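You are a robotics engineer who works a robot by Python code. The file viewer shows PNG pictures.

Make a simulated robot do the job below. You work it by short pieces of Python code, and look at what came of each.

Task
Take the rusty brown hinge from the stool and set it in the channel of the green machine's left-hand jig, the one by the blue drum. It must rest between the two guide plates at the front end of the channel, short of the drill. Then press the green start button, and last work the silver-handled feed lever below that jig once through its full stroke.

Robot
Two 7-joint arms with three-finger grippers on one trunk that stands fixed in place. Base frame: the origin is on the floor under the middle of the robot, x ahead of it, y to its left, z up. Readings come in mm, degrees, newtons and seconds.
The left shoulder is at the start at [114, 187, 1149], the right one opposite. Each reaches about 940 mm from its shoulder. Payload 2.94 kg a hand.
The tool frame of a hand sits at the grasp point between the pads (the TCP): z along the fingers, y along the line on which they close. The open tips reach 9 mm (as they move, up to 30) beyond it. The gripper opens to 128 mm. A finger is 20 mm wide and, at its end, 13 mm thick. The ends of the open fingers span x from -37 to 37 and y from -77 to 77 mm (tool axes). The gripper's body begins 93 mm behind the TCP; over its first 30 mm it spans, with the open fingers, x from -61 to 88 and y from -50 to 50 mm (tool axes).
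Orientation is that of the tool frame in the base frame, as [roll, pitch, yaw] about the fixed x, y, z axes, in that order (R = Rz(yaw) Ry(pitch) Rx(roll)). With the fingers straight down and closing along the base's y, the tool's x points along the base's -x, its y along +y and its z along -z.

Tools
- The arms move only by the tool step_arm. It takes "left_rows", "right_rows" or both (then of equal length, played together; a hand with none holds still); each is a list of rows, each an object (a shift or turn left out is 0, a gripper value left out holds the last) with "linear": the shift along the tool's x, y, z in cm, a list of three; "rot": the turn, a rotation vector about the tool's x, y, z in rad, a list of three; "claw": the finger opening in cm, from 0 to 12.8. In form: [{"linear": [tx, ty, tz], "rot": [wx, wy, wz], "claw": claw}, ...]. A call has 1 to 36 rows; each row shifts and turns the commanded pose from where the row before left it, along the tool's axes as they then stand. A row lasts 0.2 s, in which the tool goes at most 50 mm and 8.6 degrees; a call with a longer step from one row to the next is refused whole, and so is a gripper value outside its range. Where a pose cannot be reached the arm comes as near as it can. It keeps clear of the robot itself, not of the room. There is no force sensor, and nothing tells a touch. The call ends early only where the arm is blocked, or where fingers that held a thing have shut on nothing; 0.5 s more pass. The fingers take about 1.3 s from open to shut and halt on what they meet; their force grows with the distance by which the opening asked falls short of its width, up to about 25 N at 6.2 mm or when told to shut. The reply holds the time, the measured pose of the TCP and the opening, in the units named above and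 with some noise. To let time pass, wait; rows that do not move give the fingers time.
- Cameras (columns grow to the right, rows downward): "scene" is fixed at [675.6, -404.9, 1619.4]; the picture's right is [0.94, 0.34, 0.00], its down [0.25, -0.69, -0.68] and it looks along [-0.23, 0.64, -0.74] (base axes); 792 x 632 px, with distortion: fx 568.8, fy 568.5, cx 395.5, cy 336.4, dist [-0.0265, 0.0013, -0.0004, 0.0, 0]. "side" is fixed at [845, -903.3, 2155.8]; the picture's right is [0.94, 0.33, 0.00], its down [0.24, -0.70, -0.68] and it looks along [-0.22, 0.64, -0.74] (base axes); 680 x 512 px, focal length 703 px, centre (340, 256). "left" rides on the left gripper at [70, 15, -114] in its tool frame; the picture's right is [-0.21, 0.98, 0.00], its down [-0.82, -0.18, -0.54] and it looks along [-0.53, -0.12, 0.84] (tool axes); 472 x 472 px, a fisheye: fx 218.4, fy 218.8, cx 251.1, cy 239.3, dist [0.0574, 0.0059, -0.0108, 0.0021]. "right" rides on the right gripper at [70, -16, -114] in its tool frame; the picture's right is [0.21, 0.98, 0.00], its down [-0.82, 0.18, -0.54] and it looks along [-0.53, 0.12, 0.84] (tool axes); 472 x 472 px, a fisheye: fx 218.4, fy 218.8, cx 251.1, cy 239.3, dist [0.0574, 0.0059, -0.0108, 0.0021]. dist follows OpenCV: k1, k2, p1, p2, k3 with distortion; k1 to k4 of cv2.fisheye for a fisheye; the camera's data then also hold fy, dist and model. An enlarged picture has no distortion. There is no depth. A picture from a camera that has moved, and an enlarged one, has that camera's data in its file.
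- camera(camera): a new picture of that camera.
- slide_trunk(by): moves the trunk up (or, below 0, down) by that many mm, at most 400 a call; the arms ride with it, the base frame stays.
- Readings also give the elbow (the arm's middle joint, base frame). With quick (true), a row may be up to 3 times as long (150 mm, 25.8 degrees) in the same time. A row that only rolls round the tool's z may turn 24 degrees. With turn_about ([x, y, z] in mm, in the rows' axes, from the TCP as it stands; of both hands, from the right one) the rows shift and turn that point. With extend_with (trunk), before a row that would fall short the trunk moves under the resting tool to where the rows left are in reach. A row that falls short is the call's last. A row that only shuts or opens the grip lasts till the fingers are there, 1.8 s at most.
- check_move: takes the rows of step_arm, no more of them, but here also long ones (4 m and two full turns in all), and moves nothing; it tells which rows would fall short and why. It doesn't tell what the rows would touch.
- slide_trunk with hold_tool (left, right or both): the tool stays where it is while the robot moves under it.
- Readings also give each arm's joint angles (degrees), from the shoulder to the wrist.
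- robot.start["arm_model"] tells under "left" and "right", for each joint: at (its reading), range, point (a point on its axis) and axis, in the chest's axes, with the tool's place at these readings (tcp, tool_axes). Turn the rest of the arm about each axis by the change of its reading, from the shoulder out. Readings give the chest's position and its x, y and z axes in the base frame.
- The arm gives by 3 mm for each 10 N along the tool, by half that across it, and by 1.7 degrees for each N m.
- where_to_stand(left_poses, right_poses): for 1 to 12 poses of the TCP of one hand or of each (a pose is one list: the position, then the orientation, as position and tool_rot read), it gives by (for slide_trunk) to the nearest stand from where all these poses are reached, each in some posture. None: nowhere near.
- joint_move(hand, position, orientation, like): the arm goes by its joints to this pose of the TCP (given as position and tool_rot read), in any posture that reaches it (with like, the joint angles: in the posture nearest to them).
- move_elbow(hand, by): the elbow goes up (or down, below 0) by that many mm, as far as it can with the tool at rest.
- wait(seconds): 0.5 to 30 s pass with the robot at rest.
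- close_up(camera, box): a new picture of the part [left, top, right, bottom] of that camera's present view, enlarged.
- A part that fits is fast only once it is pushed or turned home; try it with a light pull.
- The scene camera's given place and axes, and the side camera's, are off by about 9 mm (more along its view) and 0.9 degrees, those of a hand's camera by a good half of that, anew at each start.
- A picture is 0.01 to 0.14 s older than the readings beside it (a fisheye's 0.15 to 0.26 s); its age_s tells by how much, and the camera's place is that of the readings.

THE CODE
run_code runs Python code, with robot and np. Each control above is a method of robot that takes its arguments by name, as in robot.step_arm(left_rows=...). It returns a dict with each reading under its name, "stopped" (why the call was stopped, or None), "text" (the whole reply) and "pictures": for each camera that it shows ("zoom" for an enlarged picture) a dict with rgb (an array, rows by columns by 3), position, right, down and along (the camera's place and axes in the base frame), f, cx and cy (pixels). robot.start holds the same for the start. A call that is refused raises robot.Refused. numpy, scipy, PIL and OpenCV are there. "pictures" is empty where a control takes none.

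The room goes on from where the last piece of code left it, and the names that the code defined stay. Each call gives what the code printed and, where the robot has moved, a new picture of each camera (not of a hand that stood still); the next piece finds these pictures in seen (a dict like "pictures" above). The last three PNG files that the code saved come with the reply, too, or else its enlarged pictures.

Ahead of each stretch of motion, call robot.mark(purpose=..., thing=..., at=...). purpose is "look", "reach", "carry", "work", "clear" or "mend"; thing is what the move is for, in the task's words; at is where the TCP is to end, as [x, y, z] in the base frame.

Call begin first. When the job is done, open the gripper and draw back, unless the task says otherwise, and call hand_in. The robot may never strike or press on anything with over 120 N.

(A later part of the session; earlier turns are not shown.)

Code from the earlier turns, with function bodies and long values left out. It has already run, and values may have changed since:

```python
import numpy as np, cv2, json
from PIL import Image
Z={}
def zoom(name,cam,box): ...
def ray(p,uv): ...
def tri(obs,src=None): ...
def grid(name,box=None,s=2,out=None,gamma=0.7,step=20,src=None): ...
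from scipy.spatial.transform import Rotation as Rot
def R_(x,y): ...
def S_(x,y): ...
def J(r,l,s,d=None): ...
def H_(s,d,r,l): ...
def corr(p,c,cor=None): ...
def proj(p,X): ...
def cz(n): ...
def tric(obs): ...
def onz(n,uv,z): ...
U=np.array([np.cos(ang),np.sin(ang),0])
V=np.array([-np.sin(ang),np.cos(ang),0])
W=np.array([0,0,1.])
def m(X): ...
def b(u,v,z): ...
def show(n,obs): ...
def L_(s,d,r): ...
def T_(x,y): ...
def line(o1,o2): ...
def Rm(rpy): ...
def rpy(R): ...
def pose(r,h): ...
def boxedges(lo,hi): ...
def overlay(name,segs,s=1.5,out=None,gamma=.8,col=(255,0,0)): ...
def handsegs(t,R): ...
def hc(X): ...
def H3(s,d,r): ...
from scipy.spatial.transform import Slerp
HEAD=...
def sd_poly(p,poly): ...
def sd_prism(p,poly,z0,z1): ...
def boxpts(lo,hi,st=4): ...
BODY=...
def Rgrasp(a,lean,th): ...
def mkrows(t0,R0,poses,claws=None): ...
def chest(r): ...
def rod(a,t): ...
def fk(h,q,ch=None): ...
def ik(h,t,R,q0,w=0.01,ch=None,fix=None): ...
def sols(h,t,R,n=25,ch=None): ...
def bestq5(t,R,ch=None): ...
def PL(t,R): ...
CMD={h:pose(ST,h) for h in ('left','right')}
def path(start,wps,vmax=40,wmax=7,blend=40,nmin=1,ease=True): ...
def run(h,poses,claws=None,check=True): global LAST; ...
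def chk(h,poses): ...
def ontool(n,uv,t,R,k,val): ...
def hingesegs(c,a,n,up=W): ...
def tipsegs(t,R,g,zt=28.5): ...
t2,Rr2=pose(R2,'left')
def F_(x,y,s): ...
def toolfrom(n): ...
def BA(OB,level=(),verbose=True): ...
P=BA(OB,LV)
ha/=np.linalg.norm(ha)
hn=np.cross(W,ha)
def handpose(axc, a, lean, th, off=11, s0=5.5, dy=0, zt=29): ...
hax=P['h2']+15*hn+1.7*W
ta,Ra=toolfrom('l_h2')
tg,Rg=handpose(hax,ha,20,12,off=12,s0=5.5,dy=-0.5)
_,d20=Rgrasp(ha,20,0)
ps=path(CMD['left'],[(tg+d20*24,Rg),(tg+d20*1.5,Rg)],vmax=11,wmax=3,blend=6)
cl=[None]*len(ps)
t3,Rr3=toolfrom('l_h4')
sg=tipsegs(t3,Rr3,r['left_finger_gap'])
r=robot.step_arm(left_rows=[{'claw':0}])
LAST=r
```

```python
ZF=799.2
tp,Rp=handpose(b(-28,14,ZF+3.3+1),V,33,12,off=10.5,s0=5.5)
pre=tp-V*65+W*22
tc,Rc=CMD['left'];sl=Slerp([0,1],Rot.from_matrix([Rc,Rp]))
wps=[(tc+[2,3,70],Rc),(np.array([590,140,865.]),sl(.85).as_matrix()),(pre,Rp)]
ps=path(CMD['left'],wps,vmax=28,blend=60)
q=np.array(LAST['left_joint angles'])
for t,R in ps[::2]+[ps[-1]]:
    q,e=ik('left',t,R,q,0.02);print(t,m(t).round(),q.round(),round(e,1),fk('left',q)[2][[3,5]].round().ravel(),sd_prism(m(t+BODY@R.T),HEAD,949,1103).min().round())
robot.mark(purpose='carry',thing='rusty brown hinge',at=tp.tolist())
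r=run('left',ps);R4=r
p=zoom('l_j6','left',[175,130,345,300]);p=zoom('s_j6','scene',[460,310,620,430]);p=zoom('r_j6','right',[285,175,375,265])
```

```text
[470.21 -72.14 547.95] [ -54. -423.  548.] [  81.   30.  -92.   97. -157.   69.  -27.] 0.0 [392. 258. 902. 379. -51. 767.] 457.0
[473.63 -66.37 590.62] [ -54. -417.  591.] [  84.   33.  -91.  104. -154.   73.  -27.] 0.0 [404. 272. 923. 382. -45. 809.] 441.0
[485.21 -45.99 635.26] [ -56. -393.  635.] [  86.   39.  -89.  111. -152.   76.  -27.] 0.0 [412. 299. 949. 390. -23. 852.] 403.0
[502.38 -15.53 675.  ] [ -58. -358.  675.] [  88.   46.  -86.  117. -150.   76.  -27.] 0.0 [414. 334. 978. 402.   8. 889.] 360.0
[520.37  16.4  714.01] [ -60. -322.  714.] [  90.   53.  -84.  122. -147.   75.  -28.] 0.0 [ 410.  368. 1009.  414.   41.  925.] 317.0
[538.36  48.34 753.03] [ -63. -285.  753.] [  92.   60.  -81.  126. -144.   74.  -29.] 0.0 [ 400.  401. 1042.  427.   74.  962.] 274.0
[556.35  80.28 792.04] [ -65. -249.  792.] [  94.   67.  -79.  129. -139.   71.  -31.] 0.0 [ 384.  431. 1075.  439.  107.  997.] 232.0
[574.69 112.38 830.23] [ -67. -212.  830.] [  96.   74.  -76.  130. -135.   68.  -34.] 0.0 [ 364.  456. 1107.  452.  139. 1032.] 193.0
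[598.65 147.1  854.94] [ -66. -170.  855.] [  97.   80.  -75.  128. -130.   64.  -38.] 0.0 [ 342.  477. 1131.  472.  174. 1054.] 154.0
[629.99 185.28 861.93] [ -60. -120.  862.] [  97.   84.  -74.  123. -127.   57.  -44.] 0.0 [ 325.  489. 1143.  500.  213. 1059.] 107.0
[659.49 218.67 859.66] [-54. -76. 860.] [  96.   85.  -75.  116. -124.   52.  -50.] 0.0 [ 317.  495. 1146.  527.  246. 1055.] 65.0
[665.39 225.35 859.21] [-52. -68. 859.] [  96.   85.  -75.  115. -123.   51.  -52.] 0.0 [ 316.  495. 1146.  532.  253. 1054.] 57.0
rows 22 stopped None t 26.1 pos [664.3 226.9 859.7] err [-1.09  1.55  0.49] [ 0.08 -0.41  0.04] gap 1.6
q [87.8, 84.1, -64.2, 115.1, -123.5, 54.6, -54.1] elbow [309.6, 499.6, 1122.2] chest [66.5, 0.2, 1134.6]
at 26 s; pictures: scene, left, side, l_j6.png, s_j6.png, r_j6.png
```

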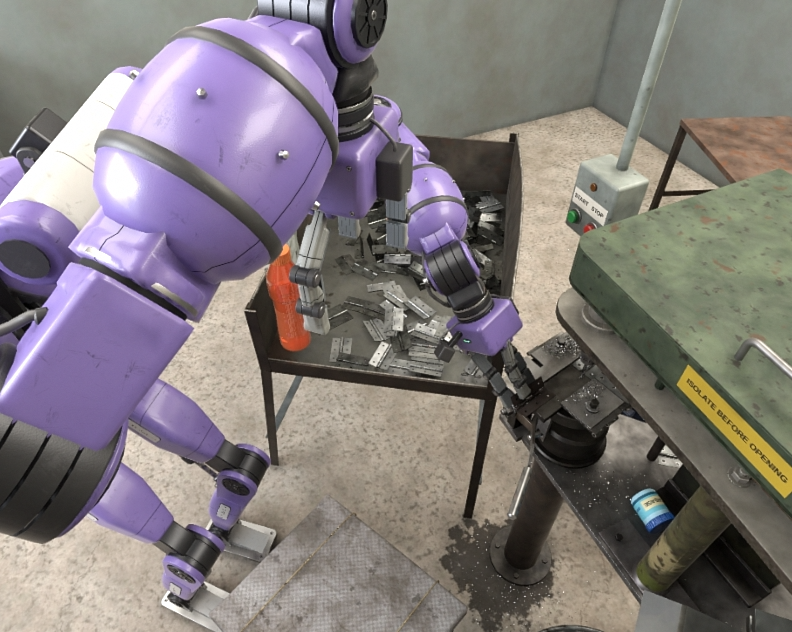

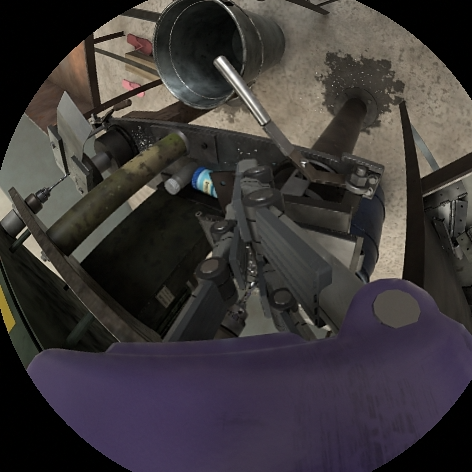

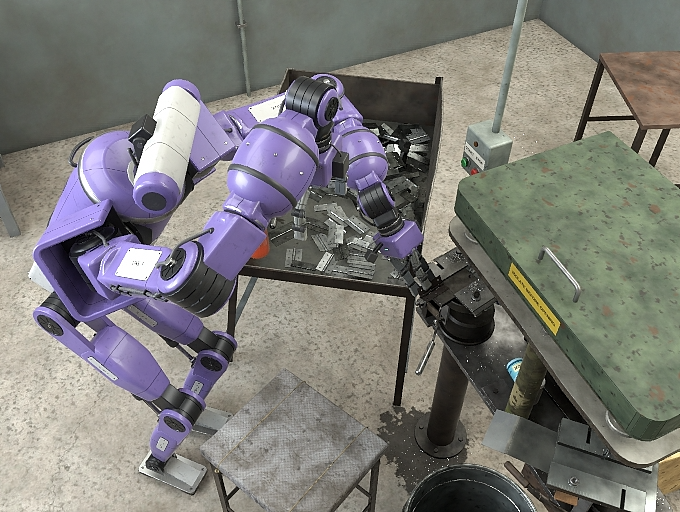

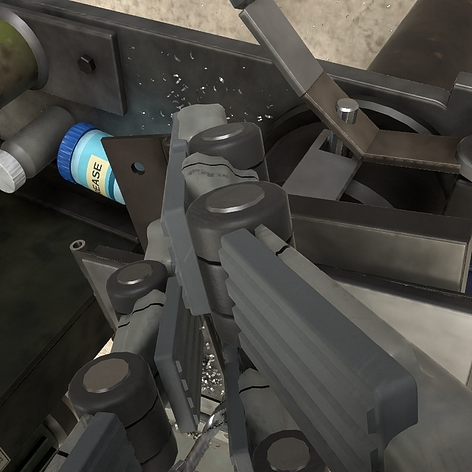

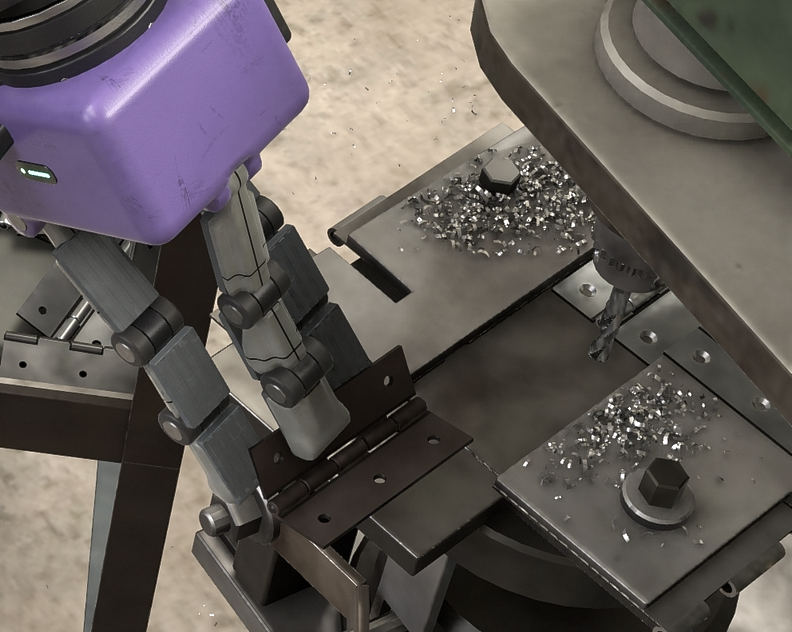

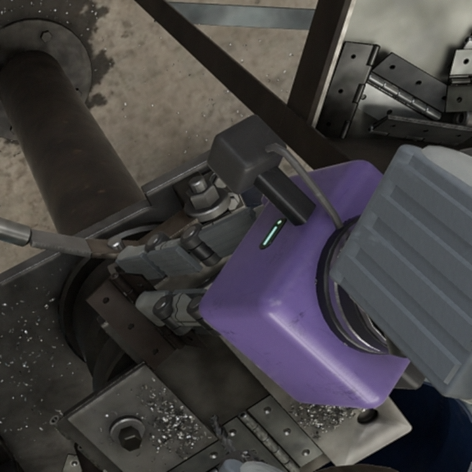

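```python
Z['l_full6']=seen['left']
p=zoom('r_j7','right',[295,210,350,265]);p=zoom('s_j7','scene',[495,355,595,430]);p=zoom('l_lev7','left',[200,45,390,235])
grid('r_j7',s=2.5,gamma=.5);grid('s_j7',s=1.5,gamma=.55,step=40);grid('l_j6',s=2.5,gamma=.6)
```

```text
at 26 s; pictures: g_r_j7.png, g_s_j7.png, g_l_j6.png
```

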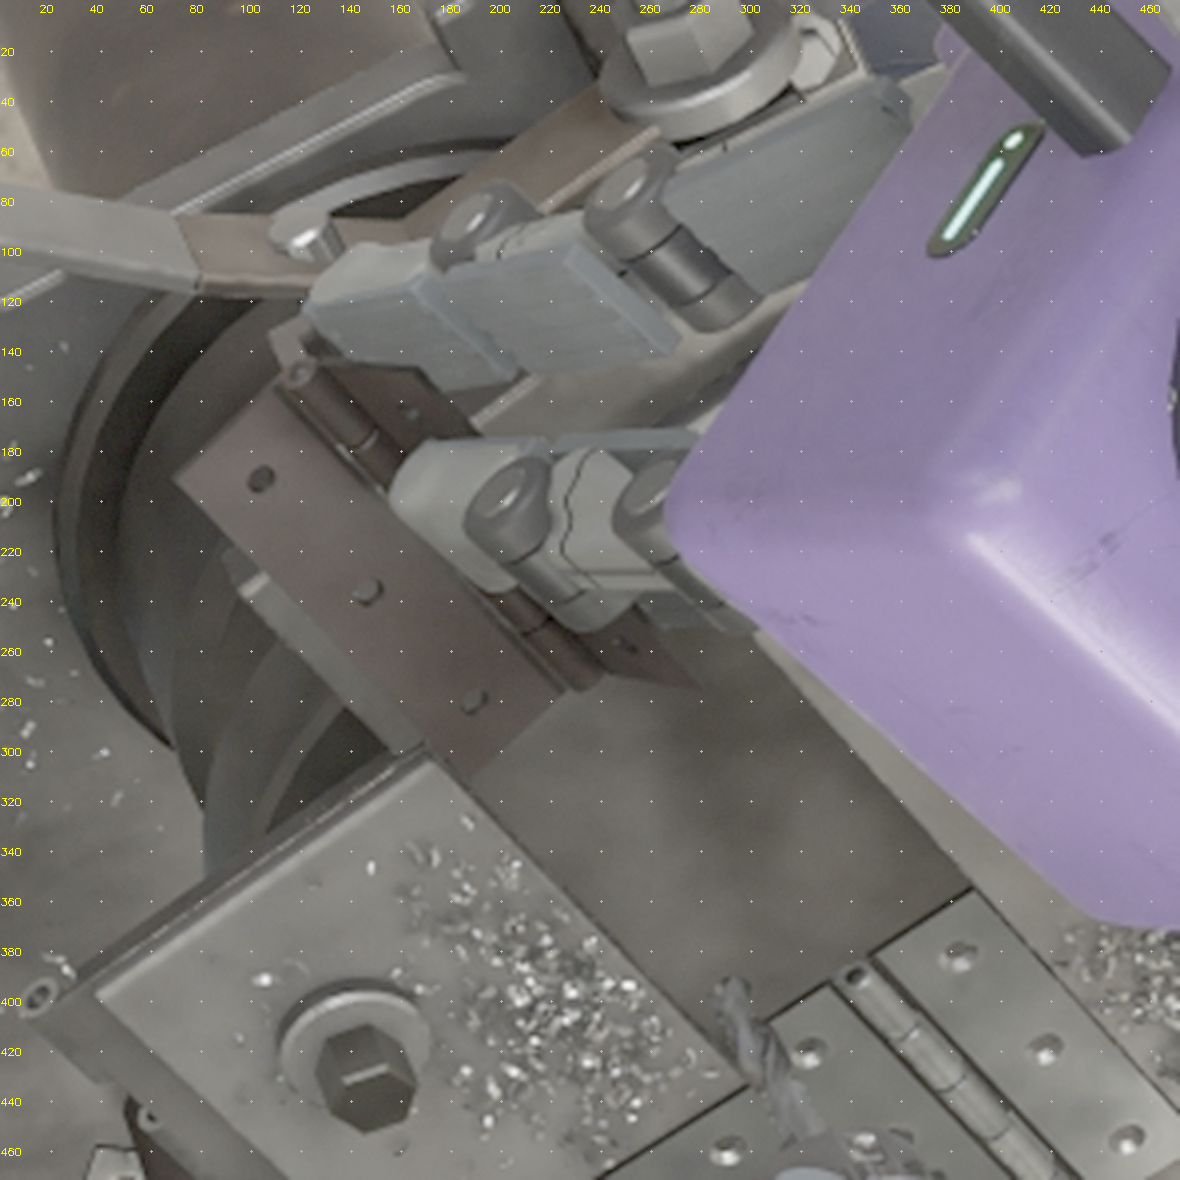

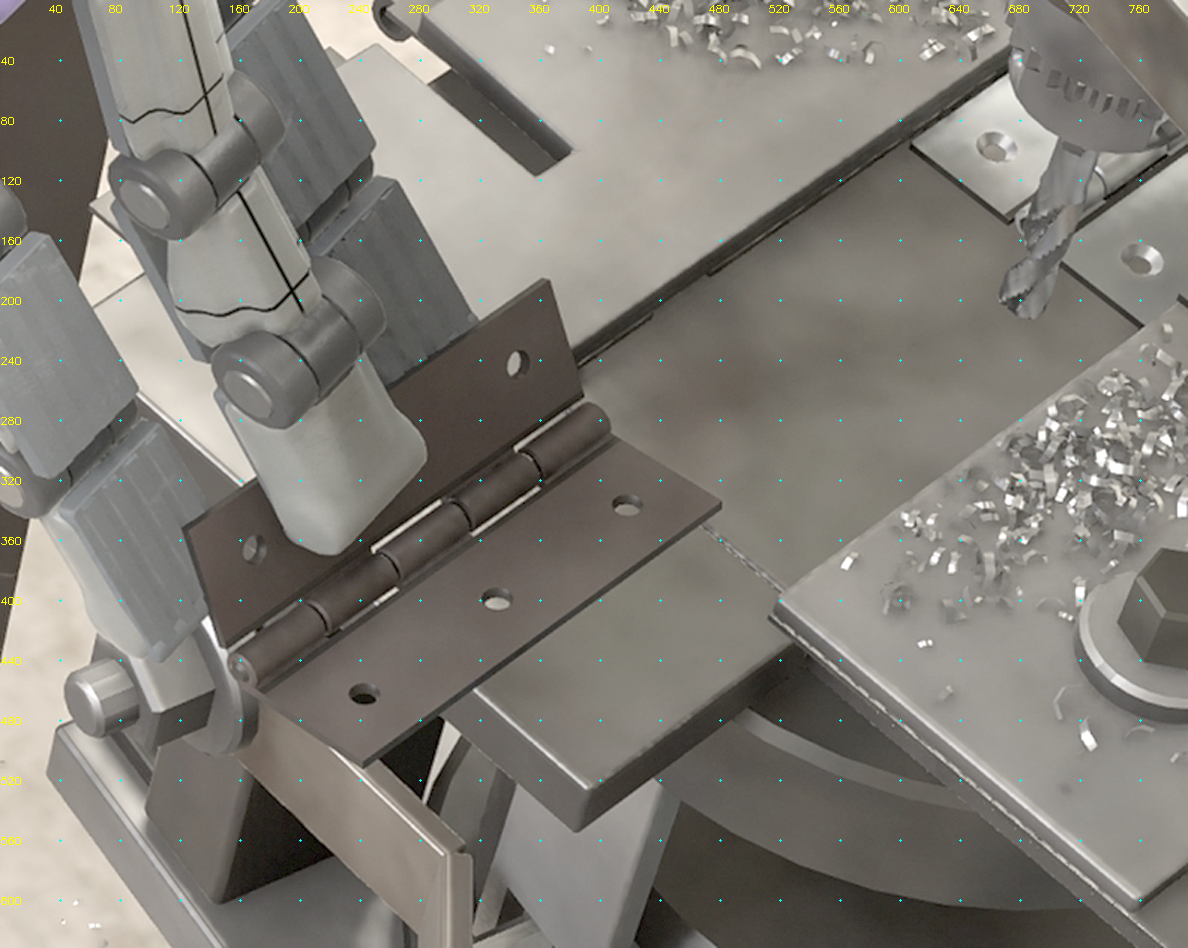

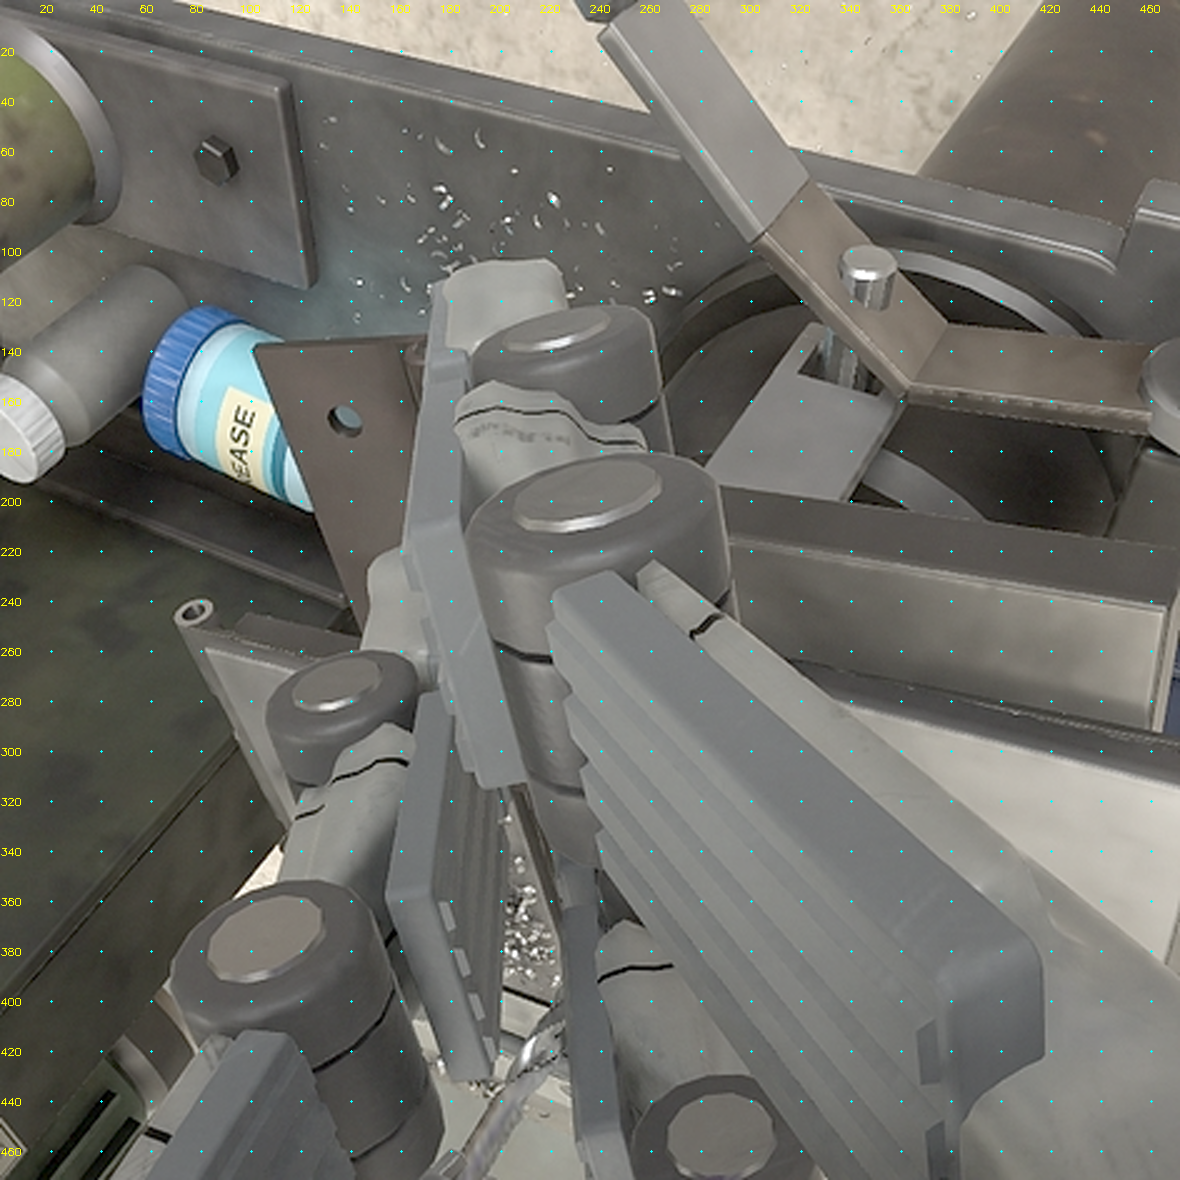

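```python
def K_(r,s,l=None):
    o={'r_j7':F_(*r,2.5),'s_j7':F_(*s,1.5)}
    if l:o['l_j6']=F_(*l,2.5)
    return o
print('ref',m(P['G']),m(P['H']),m(P['I']),m(P['J']))
show('G',K_((428,763),(781,599)));show('H',K_((97,993),(1137,899)));show('I',K_((958,955),(996,147)));show('J',K_((809,1052),(1142,259)))
Q={}
Q['h1']=show('h1',K_((261,479),(364,694)));Q['h2']=show('h2',K_((367,592),(497,600)));Q['h3']=show('h3',K_((472,701),(627,505)))
show('hf1',K_((174,481),(364,761)));show('hu1',K_((418,370),(188,531)));show('hu2',K_((704,690),(549,283)));Q['pin']=show('pin',K_((297,374),(239,669)))
show('tip near',K_((301,312),(157,663)))
show('h1 3',K_((261,479),(364,694),(345,421)))
for nm,uv in [('H',(207,650)),('F',(1165,607))]: print(nm,(proj(cz('l_j6'),P[nm])+.5)*2.5,uv)
print('left plate edge',[m(onz('s_j7',F_(*uv,1.5),806.4)) for uv in [(578,345),(1005,44)]],[m(onz('l_jig2',R_(*uv),806.4)) for uv in [(203,511),(765,694),(1120,806)]])
print('left plate foot',[m(onz('s_j7',F_(*uv,1.5),799.2)) for uv in [(581,366),(710,277),(910,145)]])
print('right plate edge',[m(onz('s_j7',F_(*uv,1.5),804.7)) for uv in [(781,599),(1178,303)]],[m(onz('l_jig2',R_(*uv),799.2)) for uv in [(252,743),(678,868)]])
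t4,Rr4=pose(R4,'left');print('tool',m(t4),m(toolfrom('l_j6')[0]),m(pre),'tip',m(t4+Rr4@[37,.8,29]))
t5=np.array([471.4,-70.9,538.2]);
for k in ('h1','h3'): print(k,'predicted',m(t4+Rr4@Rg.T@(P[k]-t5)))
```

```text
ref [  0.     0.   804.71] [ 67.36  -0.48 804.67] [-39.51  97.63 801.06] [-10.35  97.19 801.11]
G [746.55 253.45 804.26] [  0.36   0.24 804.26] [0.2, 0.2]
H [802.52 217.1  803.89] [ 67.1    0.24 803.89] [0.2, 0.2]
I [766.3  356.84 800.24] [-39.38  97.71 800.24] [0.1, 0.1]
J [790.64 340.98 800.48] [-10.33  97.66 800.48] [0.1, 0.1]
h1 [690.51 198.32 827.39] [-16.61 -76.51 827.39] [0.4, 0.4]
h2 [705.61 220.88 827.62] [-16.22 -49.37 827.62] [0.4, 0.4]
h3 [720.57 243.8  827.96] [-16.16 -22.   827.96] [0.5, 0.5]
hf1 [692.53 185.02 829.68] [ -7.66 -86.57 829.68] [0.6, 0.6]
hu1 [661.16 207.19 842.2 ] [-46.04 -85.06 842.2 ] [0.4, 0.4]
hu2 [702.34 268.42 843.59] [-44.86 -11.28 843.59] [0.3, 0.3]
pin [672.8  197.29 826.82] [-30.9  -87.03 826.82] [0.4, 0.4]
tip near [661.62 192.8  829.42] [-37.83 -96.87 829.42] [0.1, 0.1]
h1 3 [690.65 198.44 828.54] [-16.56 -76.34 828.54] [1.2, 0.4, 1.5]
H [201.58 633.66] (207, 650)
F [1172.04  584.87] (1165, 607)
left plate edge [array([-50.15,  11.06, 806.4 ]), array([-50.04, 110.36, 806.4 ])] [array([-50.77, -25.85, 806.4 ]), array([-49.47,  85.36, 806.4 ]), array([-49.37, 159.67, 806.4 ])]
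left plate foot [array([-50.1 ,  13.63, 799.2 ]), array([-49.77,  42.68, 799.2 ]), array([-48.42,  88.08, 799.2 ])]
right plate edge [array([  0.47,   0.18, 804.7 ]), array([  0.33,  91.51, 804.7 ])] [array([ -0.56,  -0.37, 799.2 ]), array([ -1.28,  88.07, 799.2 ])]
tool [-54.15 -66.82 859.7 ] [-54.95 -64.86 860.33] [-52.4  -67.53 859.21] tip [-35.05 -96.73 828.85]
h1 predicted [-14.35 -78.16 826.92]
h3 predicted [-14.51 -23.02 827.28]
at 26 s; pictures: none, as the robot has not moved
```

```python
def rbox(lo,hi,r,st=3):
    p=boxpts(lo,hi,st);c=np.clip(p,np.array(lo)+r,np.array(hi)-r);d=p-c
    return c+r*d/np.linalg.norm(d,axis=1)[:,None]
B1=rbox((-43,-48,-156),(43,48,-97),8);B2=rbox((-61,-19,-146),(-40,19,-99),3)
BODY=np.vstack([B1,B2,boxpts((-35,-35,-200),(35,35,-157)),boxpts((-45,-45,-280),(45,45,-195)),boxpts((55,0,-140),(88,32,-110))])
tact=t4+(-1.8*U+1.4*V+0.8*W)*0.7
def hullov(name,sets,s=1.5):
    p=cz(name);im=cv2.resize((255*(p['rgb']/255.)**.7).astype(np.uint8),None,fx=s,fy=s)
    for X in sets:
        h=cv2.convexHull(np.round((proj(p,X)+.5)*s).astype(np.int32));cv2.polylines(im,[h],True,(255,0,0),1)
    Image.fromarray(im).save('o_'+name+'.png')
HP=np.array([b(u,v,z) for u,v in HEAD[1:10] for z in (950,966)])
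hullov('s_j6',[tact+B1@Rr4.T,tact+B2@Rr4.T,HP]);hullov('r_j6',[tact+B1@Rr4.T,tact+B2@Rr4.T,HP],2.5)
pin_now=b(-30.8,-49.4,826.6);pin_t=Rr4.T@(pin_now-tact);print(pin_t)
for lean in (33,35,37):
    R,_=Rgrasp(V,lean,12)
    print(lean,[[float(sd_prism(m(b(-27.3,vc,803.2+dz)-R@pin_t+BODY@R.T),HEAD,949,1103).min().round(1)) for dz in (0,4,10)] for vc in (0,10,14,18)])
```

```text
[-7.11 -2.24 44.2 ]
33 [[19.8, 19.8, 19.7], [10.8, 10.8, 10.8], [7.7, 7.7, 7.7], [4.6, 4.6, 4.6]]
35 [[22.0, 22.0, 22.0], [14.0, 14.0, 14.0], [11.0, 11.0, 11.0], [8.0, 8.0, 8.0]]
37 [[25.0, 24.9, 24.9], [17.4, 17.3, 17.3], [14.4, 14.3, 14.3], [11.4, 11.2, 11.2]]
at 26 s; pictures: o_s_j6.png, o_r_j6.png
```

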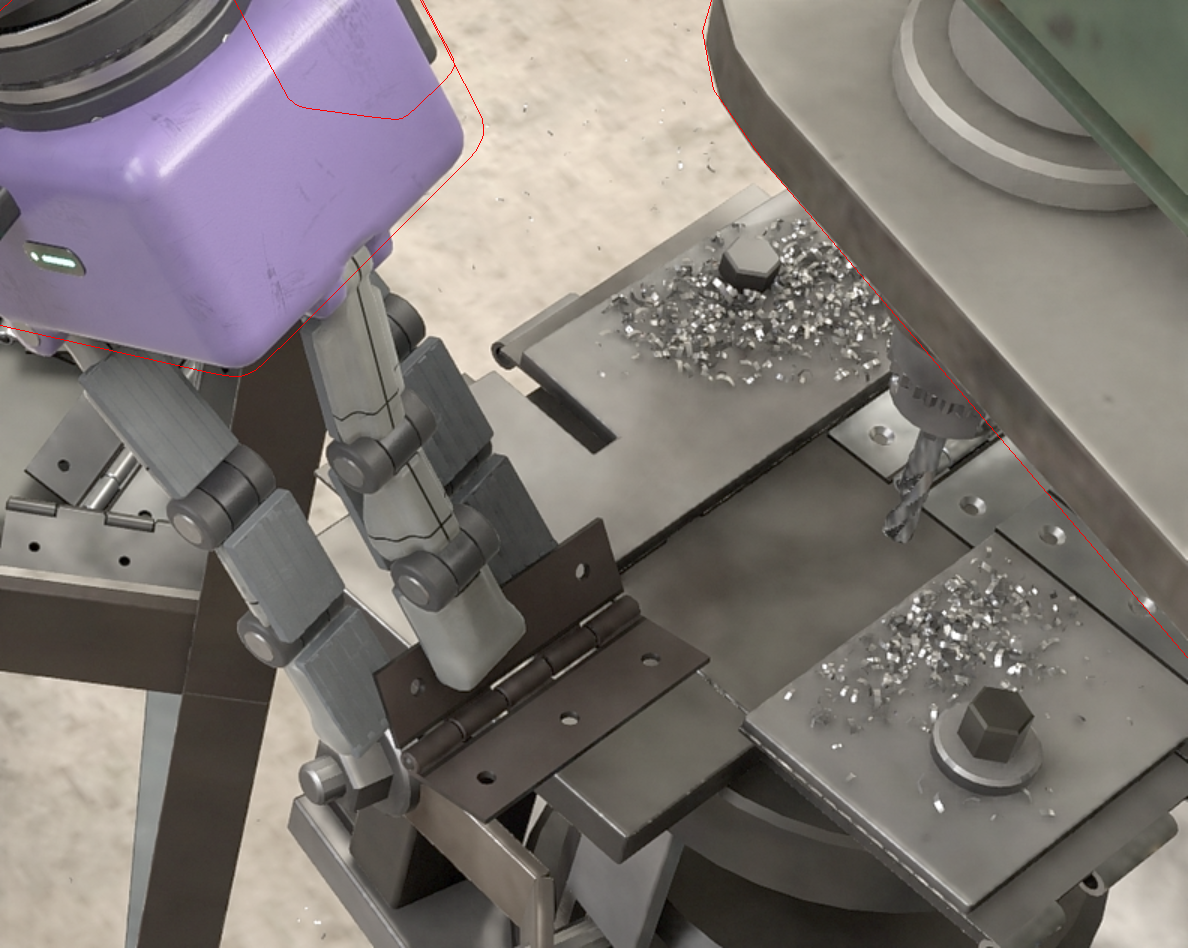

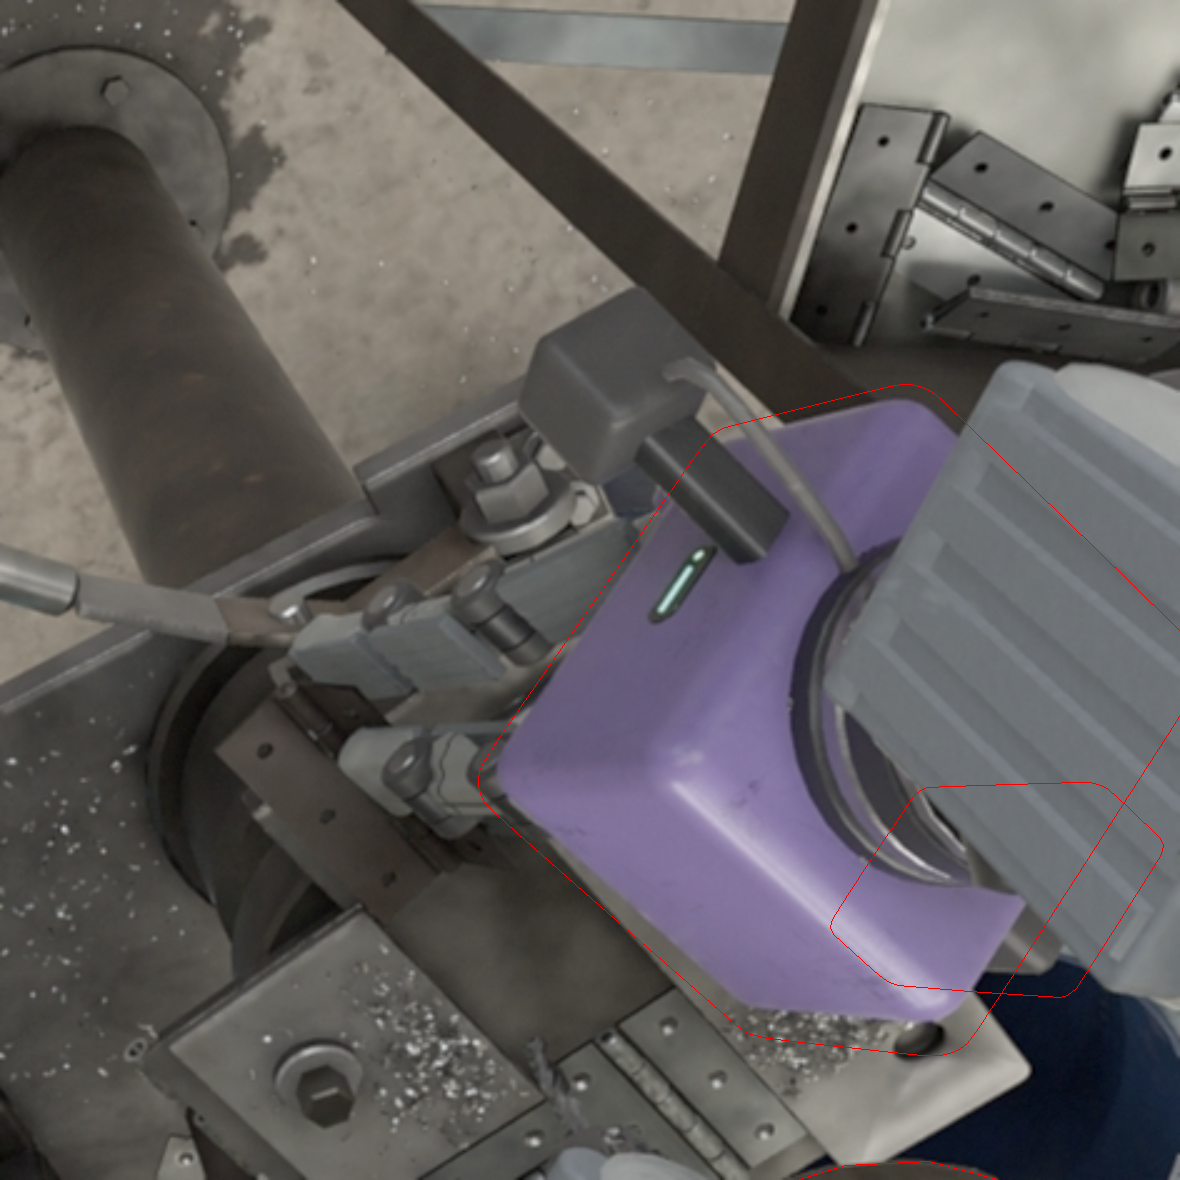

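```python
tc,Rc=CMD['left']
goal=b(-27.3,16,805.0);dl=goal-pin_now
wps=[(tc+dl-V*14+W*7,Rc),(tc+dl,Rc)]
ps=path(CMD['left'],wps,vmax=11,blend=10)
robot.mark(purpose='carry',thing='rusty brown hinge',at=(tc+dl-2*W).tolist())
r=run('left',ps);R5=r
p=zoom('r_j8','right',[295,210,350,265]);p=zoom('s_j8','scene',[510,340,610,415]);p=zoom('l_j8','left',[185,130,315,260])
grid('r_j8',s=2.5,gamma=.5);grid('s_j8',s=1.5,gamma=.55,step=40);grid('l_j8',s=2.5,gamma=.6)
```

```text
rows 9 stopped None t 28.2 pos [701.8 280.2 836.8] err [-2.14  1.91 -0.81] [ 0.08 -0.41  0.04] gap 1.6
q [87.0, 84.3, -66.5, 104.3, -118.0, 46.5, -64.6] elbow [305.7, 501.9, 1120.5] chest [66.3, 0.1, 1135.3]
at 28 s; pictures: scene, left, side, g_r_j8.png, g_s_j8.png, g_l_j8.png
```

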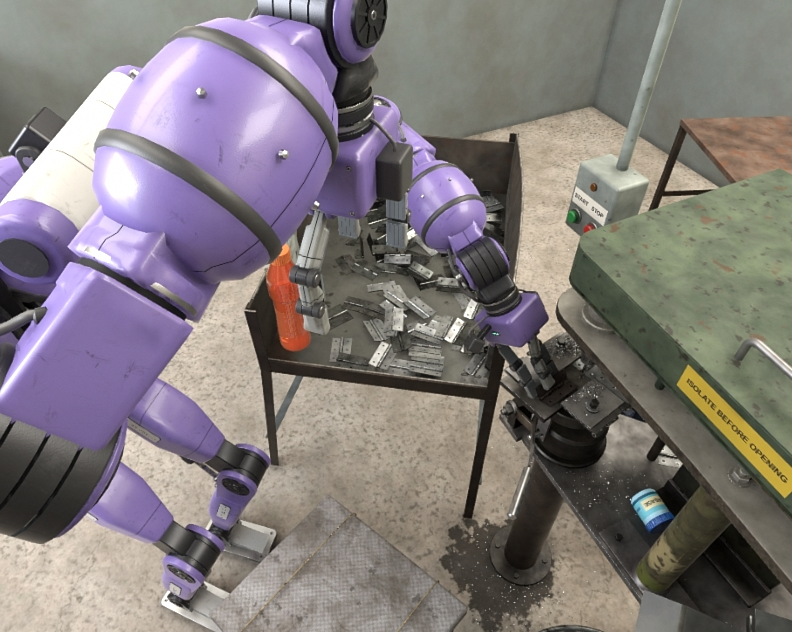

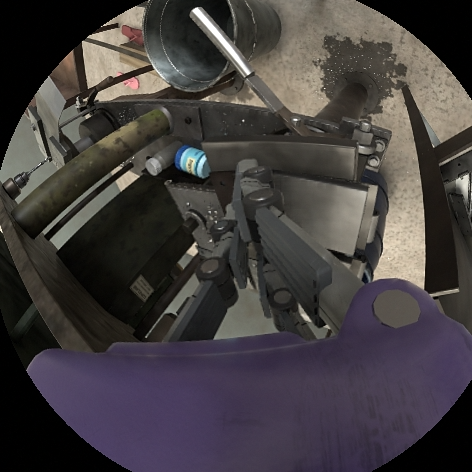

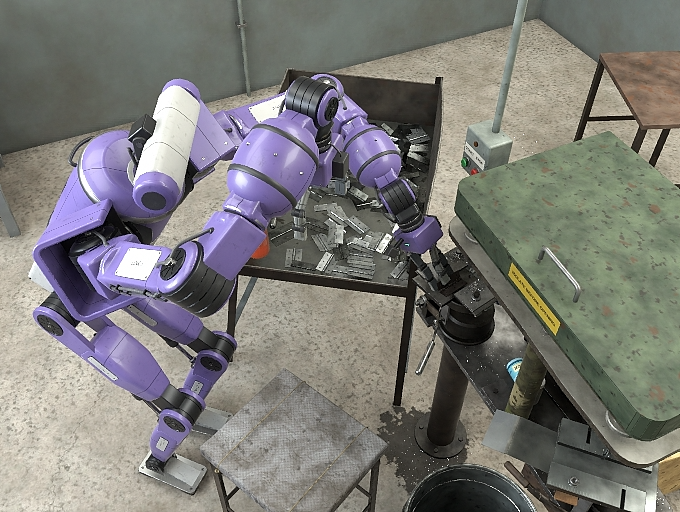

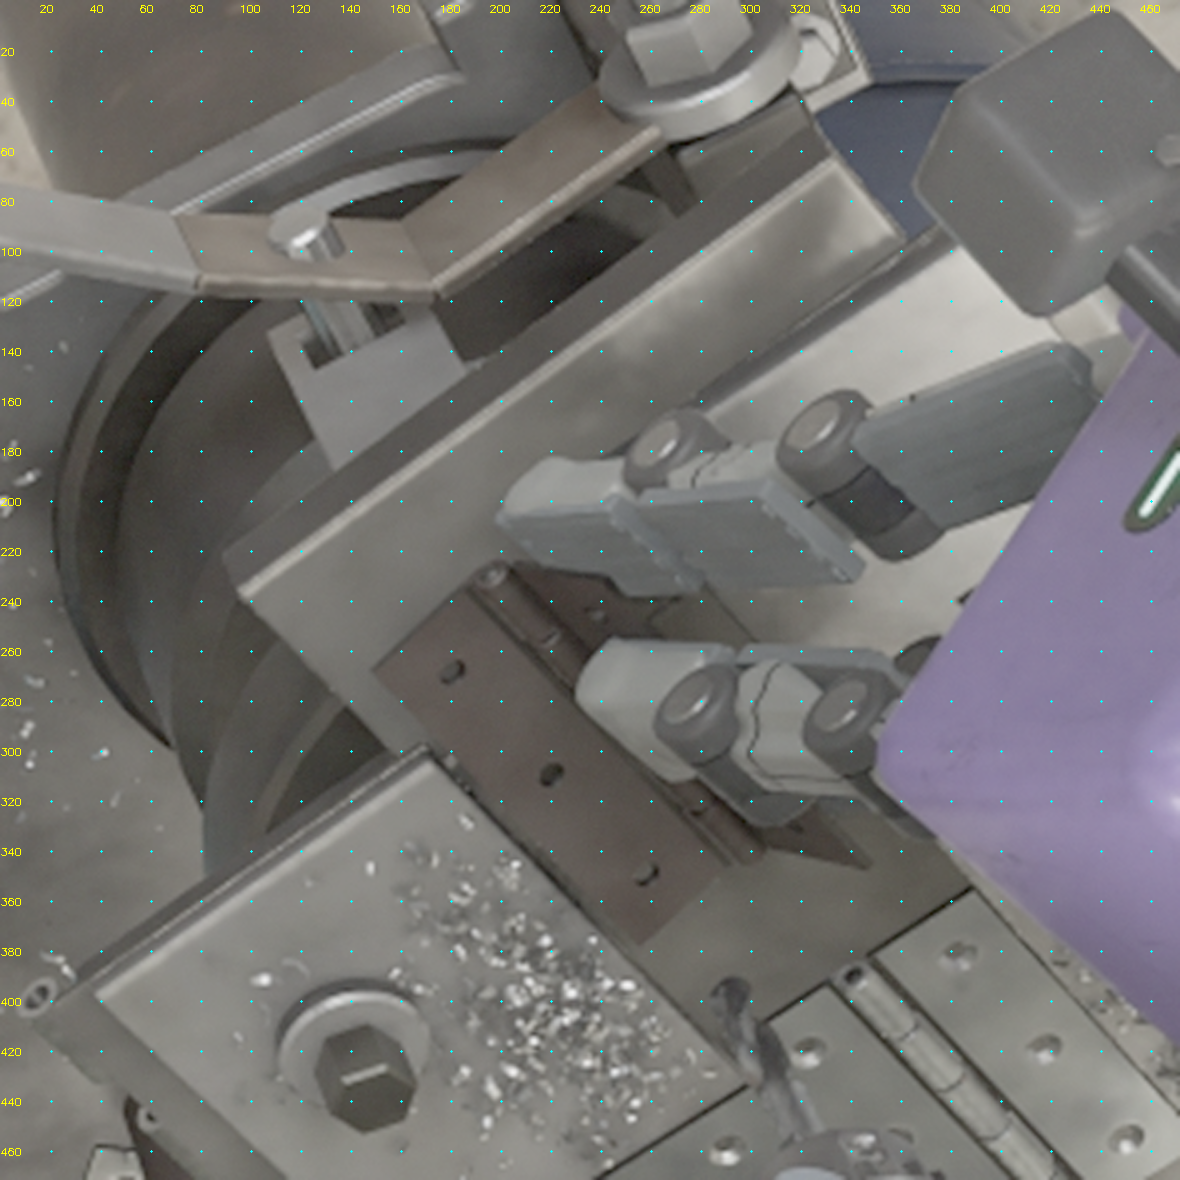

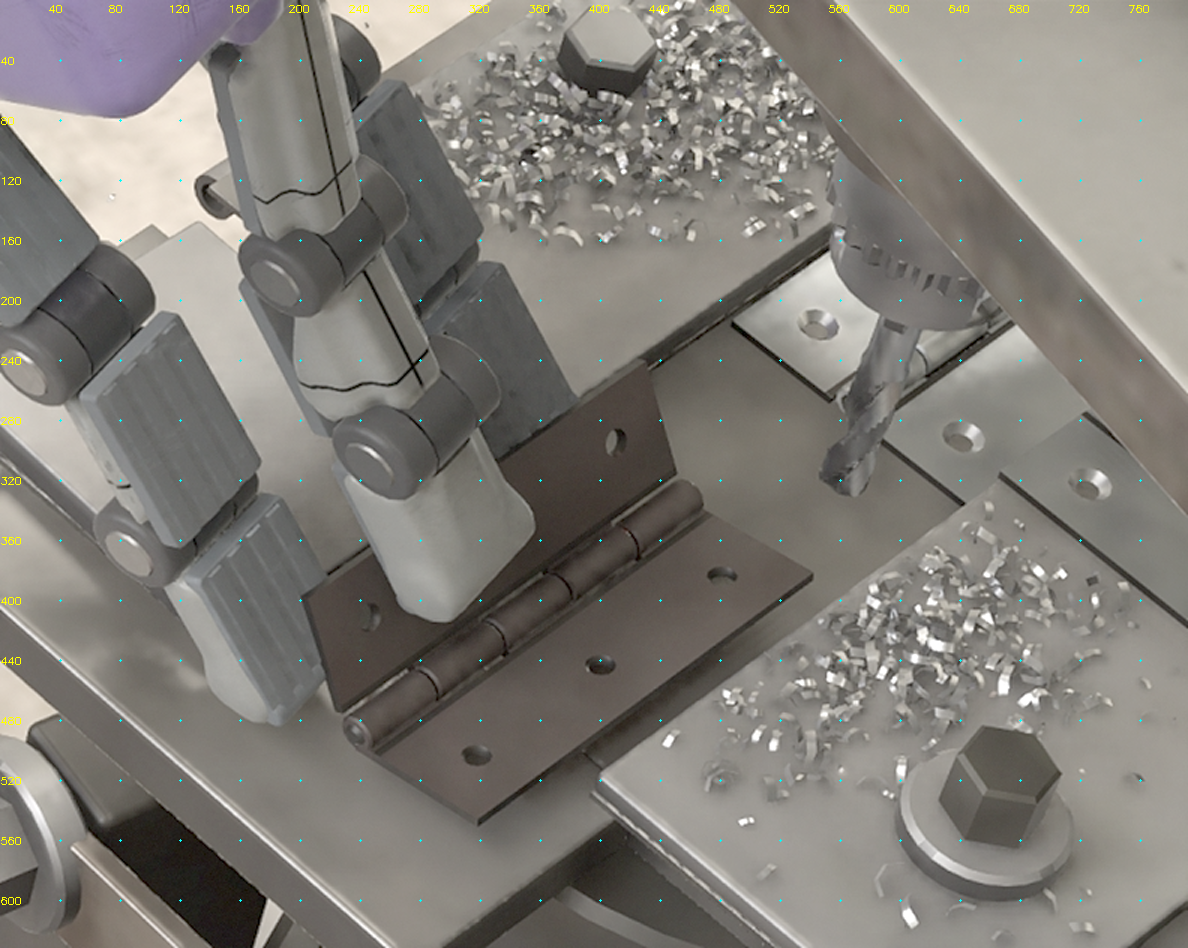

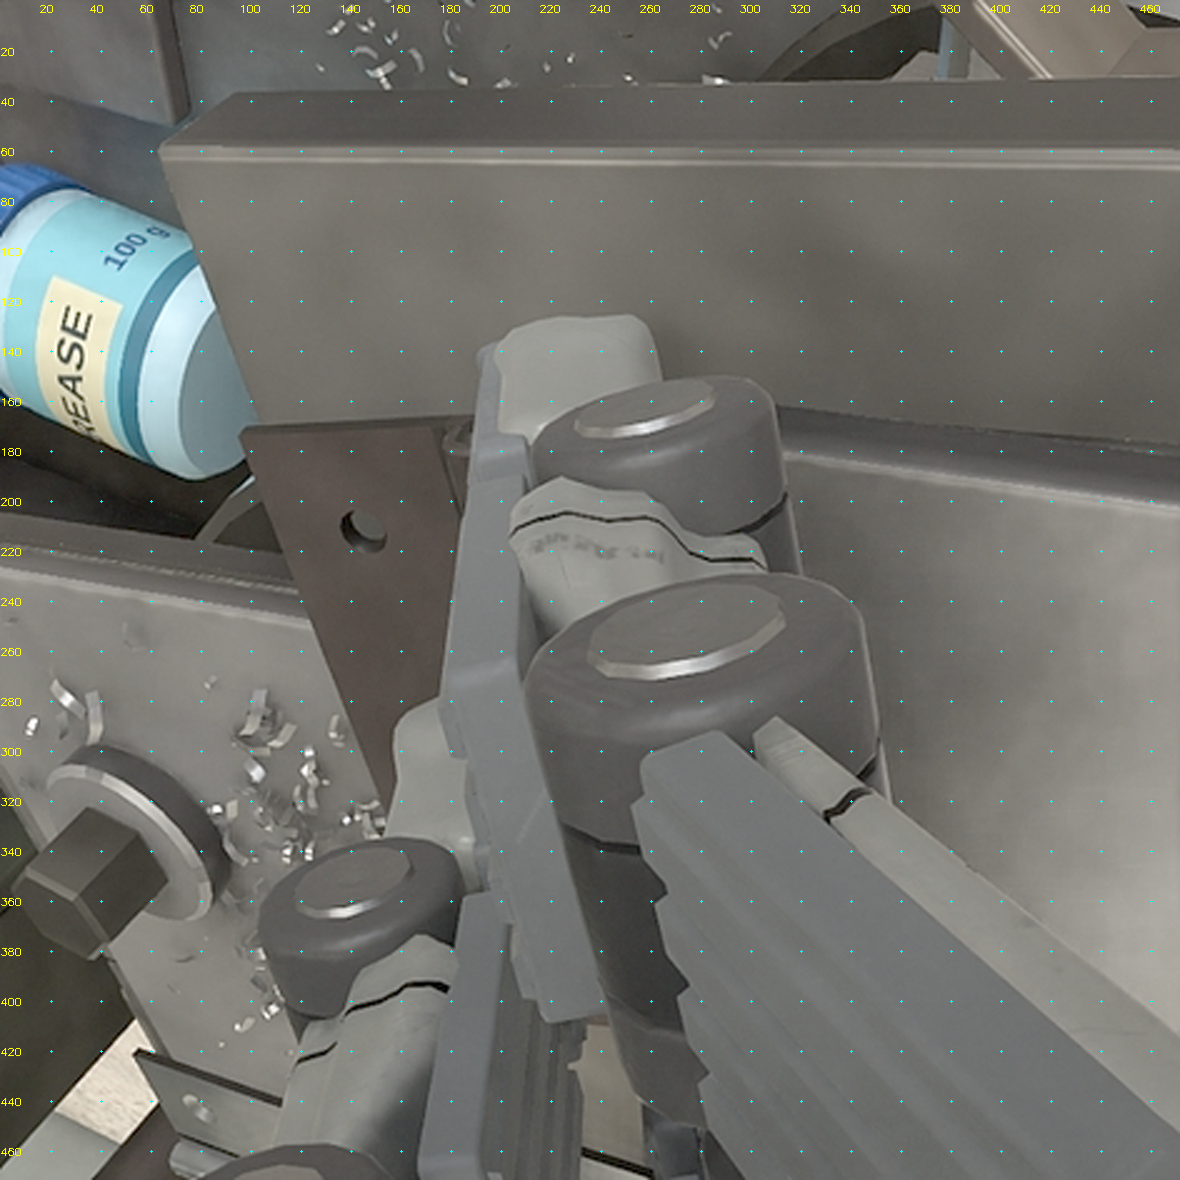

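```python
def K_(r,s,n='8'): return {'r_j'+n:F_(*r,2.5),'s_j'+n:F_(*s,1.5)}
show('G',K_((428,763),(602,776)));show('I',K_((958,955),(818,324)))
show('h1',K_((452,671),(477,755)));show('h2',K_((551,774),(600,664)));show('h3',K_((646,875),(722,575)))
show('hf1',K_((371,673),(479,818)));show('hf2',K_((640,947),(813,573)));show('pin',K_((491,575),(357,732)));show('tip',K_((495,517),(276,726)));show('hu2',K_((872,868),(646,362)))
```

```text
G [746.35 253.05 804.76] [  0.42  -0.21 804.76] [0.2, 0.2]
I [766.23 356.52 800.63] [-39.27  97.4  800.63] [0.0, 0.0]
h1 [728.01 249.33 806.47] [-12.94 -13.31 806.47] [0.3, 0.3]
h2 [742.84 272.1  806.94] [-12.9   13.86 806.94] [0.2, 0.2]
h3 [757.86 294.74 807.55] [-12.63  41.04 807.55] [0.1, 0.1]
hf1 [729.87 235.88 808.87] [ -4.05 -23.58 808.87] [0.4, 0.4]
hf2 [770.79 298.72 808.89] [ -3.96  51.42 808.89] [0.1, 0.1]
pin [710.54 249.08 804.97] [-27.45 -23.03 804.97] [0.1, 0.1]
tip [698.86 243.98 807.97] [-34.47 -33.68 807.97] [0.0, 0.0]
hu2 [739.86 320.52 822.06] [-41.77  52.85 822.06] [0.1, 0.1]
at 28 s; pictures: none, as the robot has not moved
```

```python
tc,Rc=CMD['left'];y=Rc[:,1];z=Rc[:,2]
ta=tc-1.4*W+1.5*V+0.2*U
robot.mark(purpose='carry',thing='rusty brown hinge',at=ta.tolist())
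r=run('left',[(ta,Rc)])
tb=ta-4.5*y
robot.mark(purpose='clear',thing='rusty brown hinge',at=(tb-z*45).tolist())
r=run('left',[(ta,Rc)],[6.0],check=False)
ps=[(ta-2*y,Rc),(tb-z*1,Rc),(tb-z*4,Rc),(tb-z*10,Rc),(tb-z*20,Rc),(tb-z*33,Rc),(tb-z*45,Rc)]
r=run('left',ps,[None,13,None,None,None,None,None]);R6=r
p=zoom('r_j9','right',[295,210,350,265]);p=zoom('s_j9','scene',[510,340,610,415]);p=zoom('l_j9','left',[185,100,315,230])
grid('r_j9',s=2.5,gamma=.5);grid('s_j9',s=1.5,gamma=.55,step=40);grid('l_j9',s=2.5,gamma=.6)
```

```text
rows 1 stopped None t 28.7 pos [703.8 281.4 836.2] err [-1.13  1.96 -0.01] [ 0.08 -0.41  0.04] gap 1.6
q [86.9, 84.1, -66.6, 103.8, -117.8, 46.3, -65.0] elbow [307.3, 503.3, 1119.5] chest [66.4, 0.2, 1135.2]
rows 1 stopped None t 29.8 pos [704.  281.  836.7] err [-0.93  1.56  0.49] [ 0.08 -0.32 -0.02] gap 6.5
q [87.0, 84.1, -66.5, 103.7, -117.6, 46.2, -65.1] elbow [307.3, 503.3, 1119.5] chest [66.2, 0.1, 1135.2]
rows 7 stopped None t 31.7 pos [679.5 283.6 874. ] err [-3.39  1.   -1.58] [ 0.08 -0.24 -0.07] gap 12.5
q [87.9, 89.4, -64.4, 109.9, -114.9, 48.7, -64.4] elbow [286.6, 515.2, 1147.7] chest [66.0, 0.0, 1135.3]
at 32 s; pictures: scene, left, side, g_r_j9.png, g_s_j9.png, g_l_j9.png
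```

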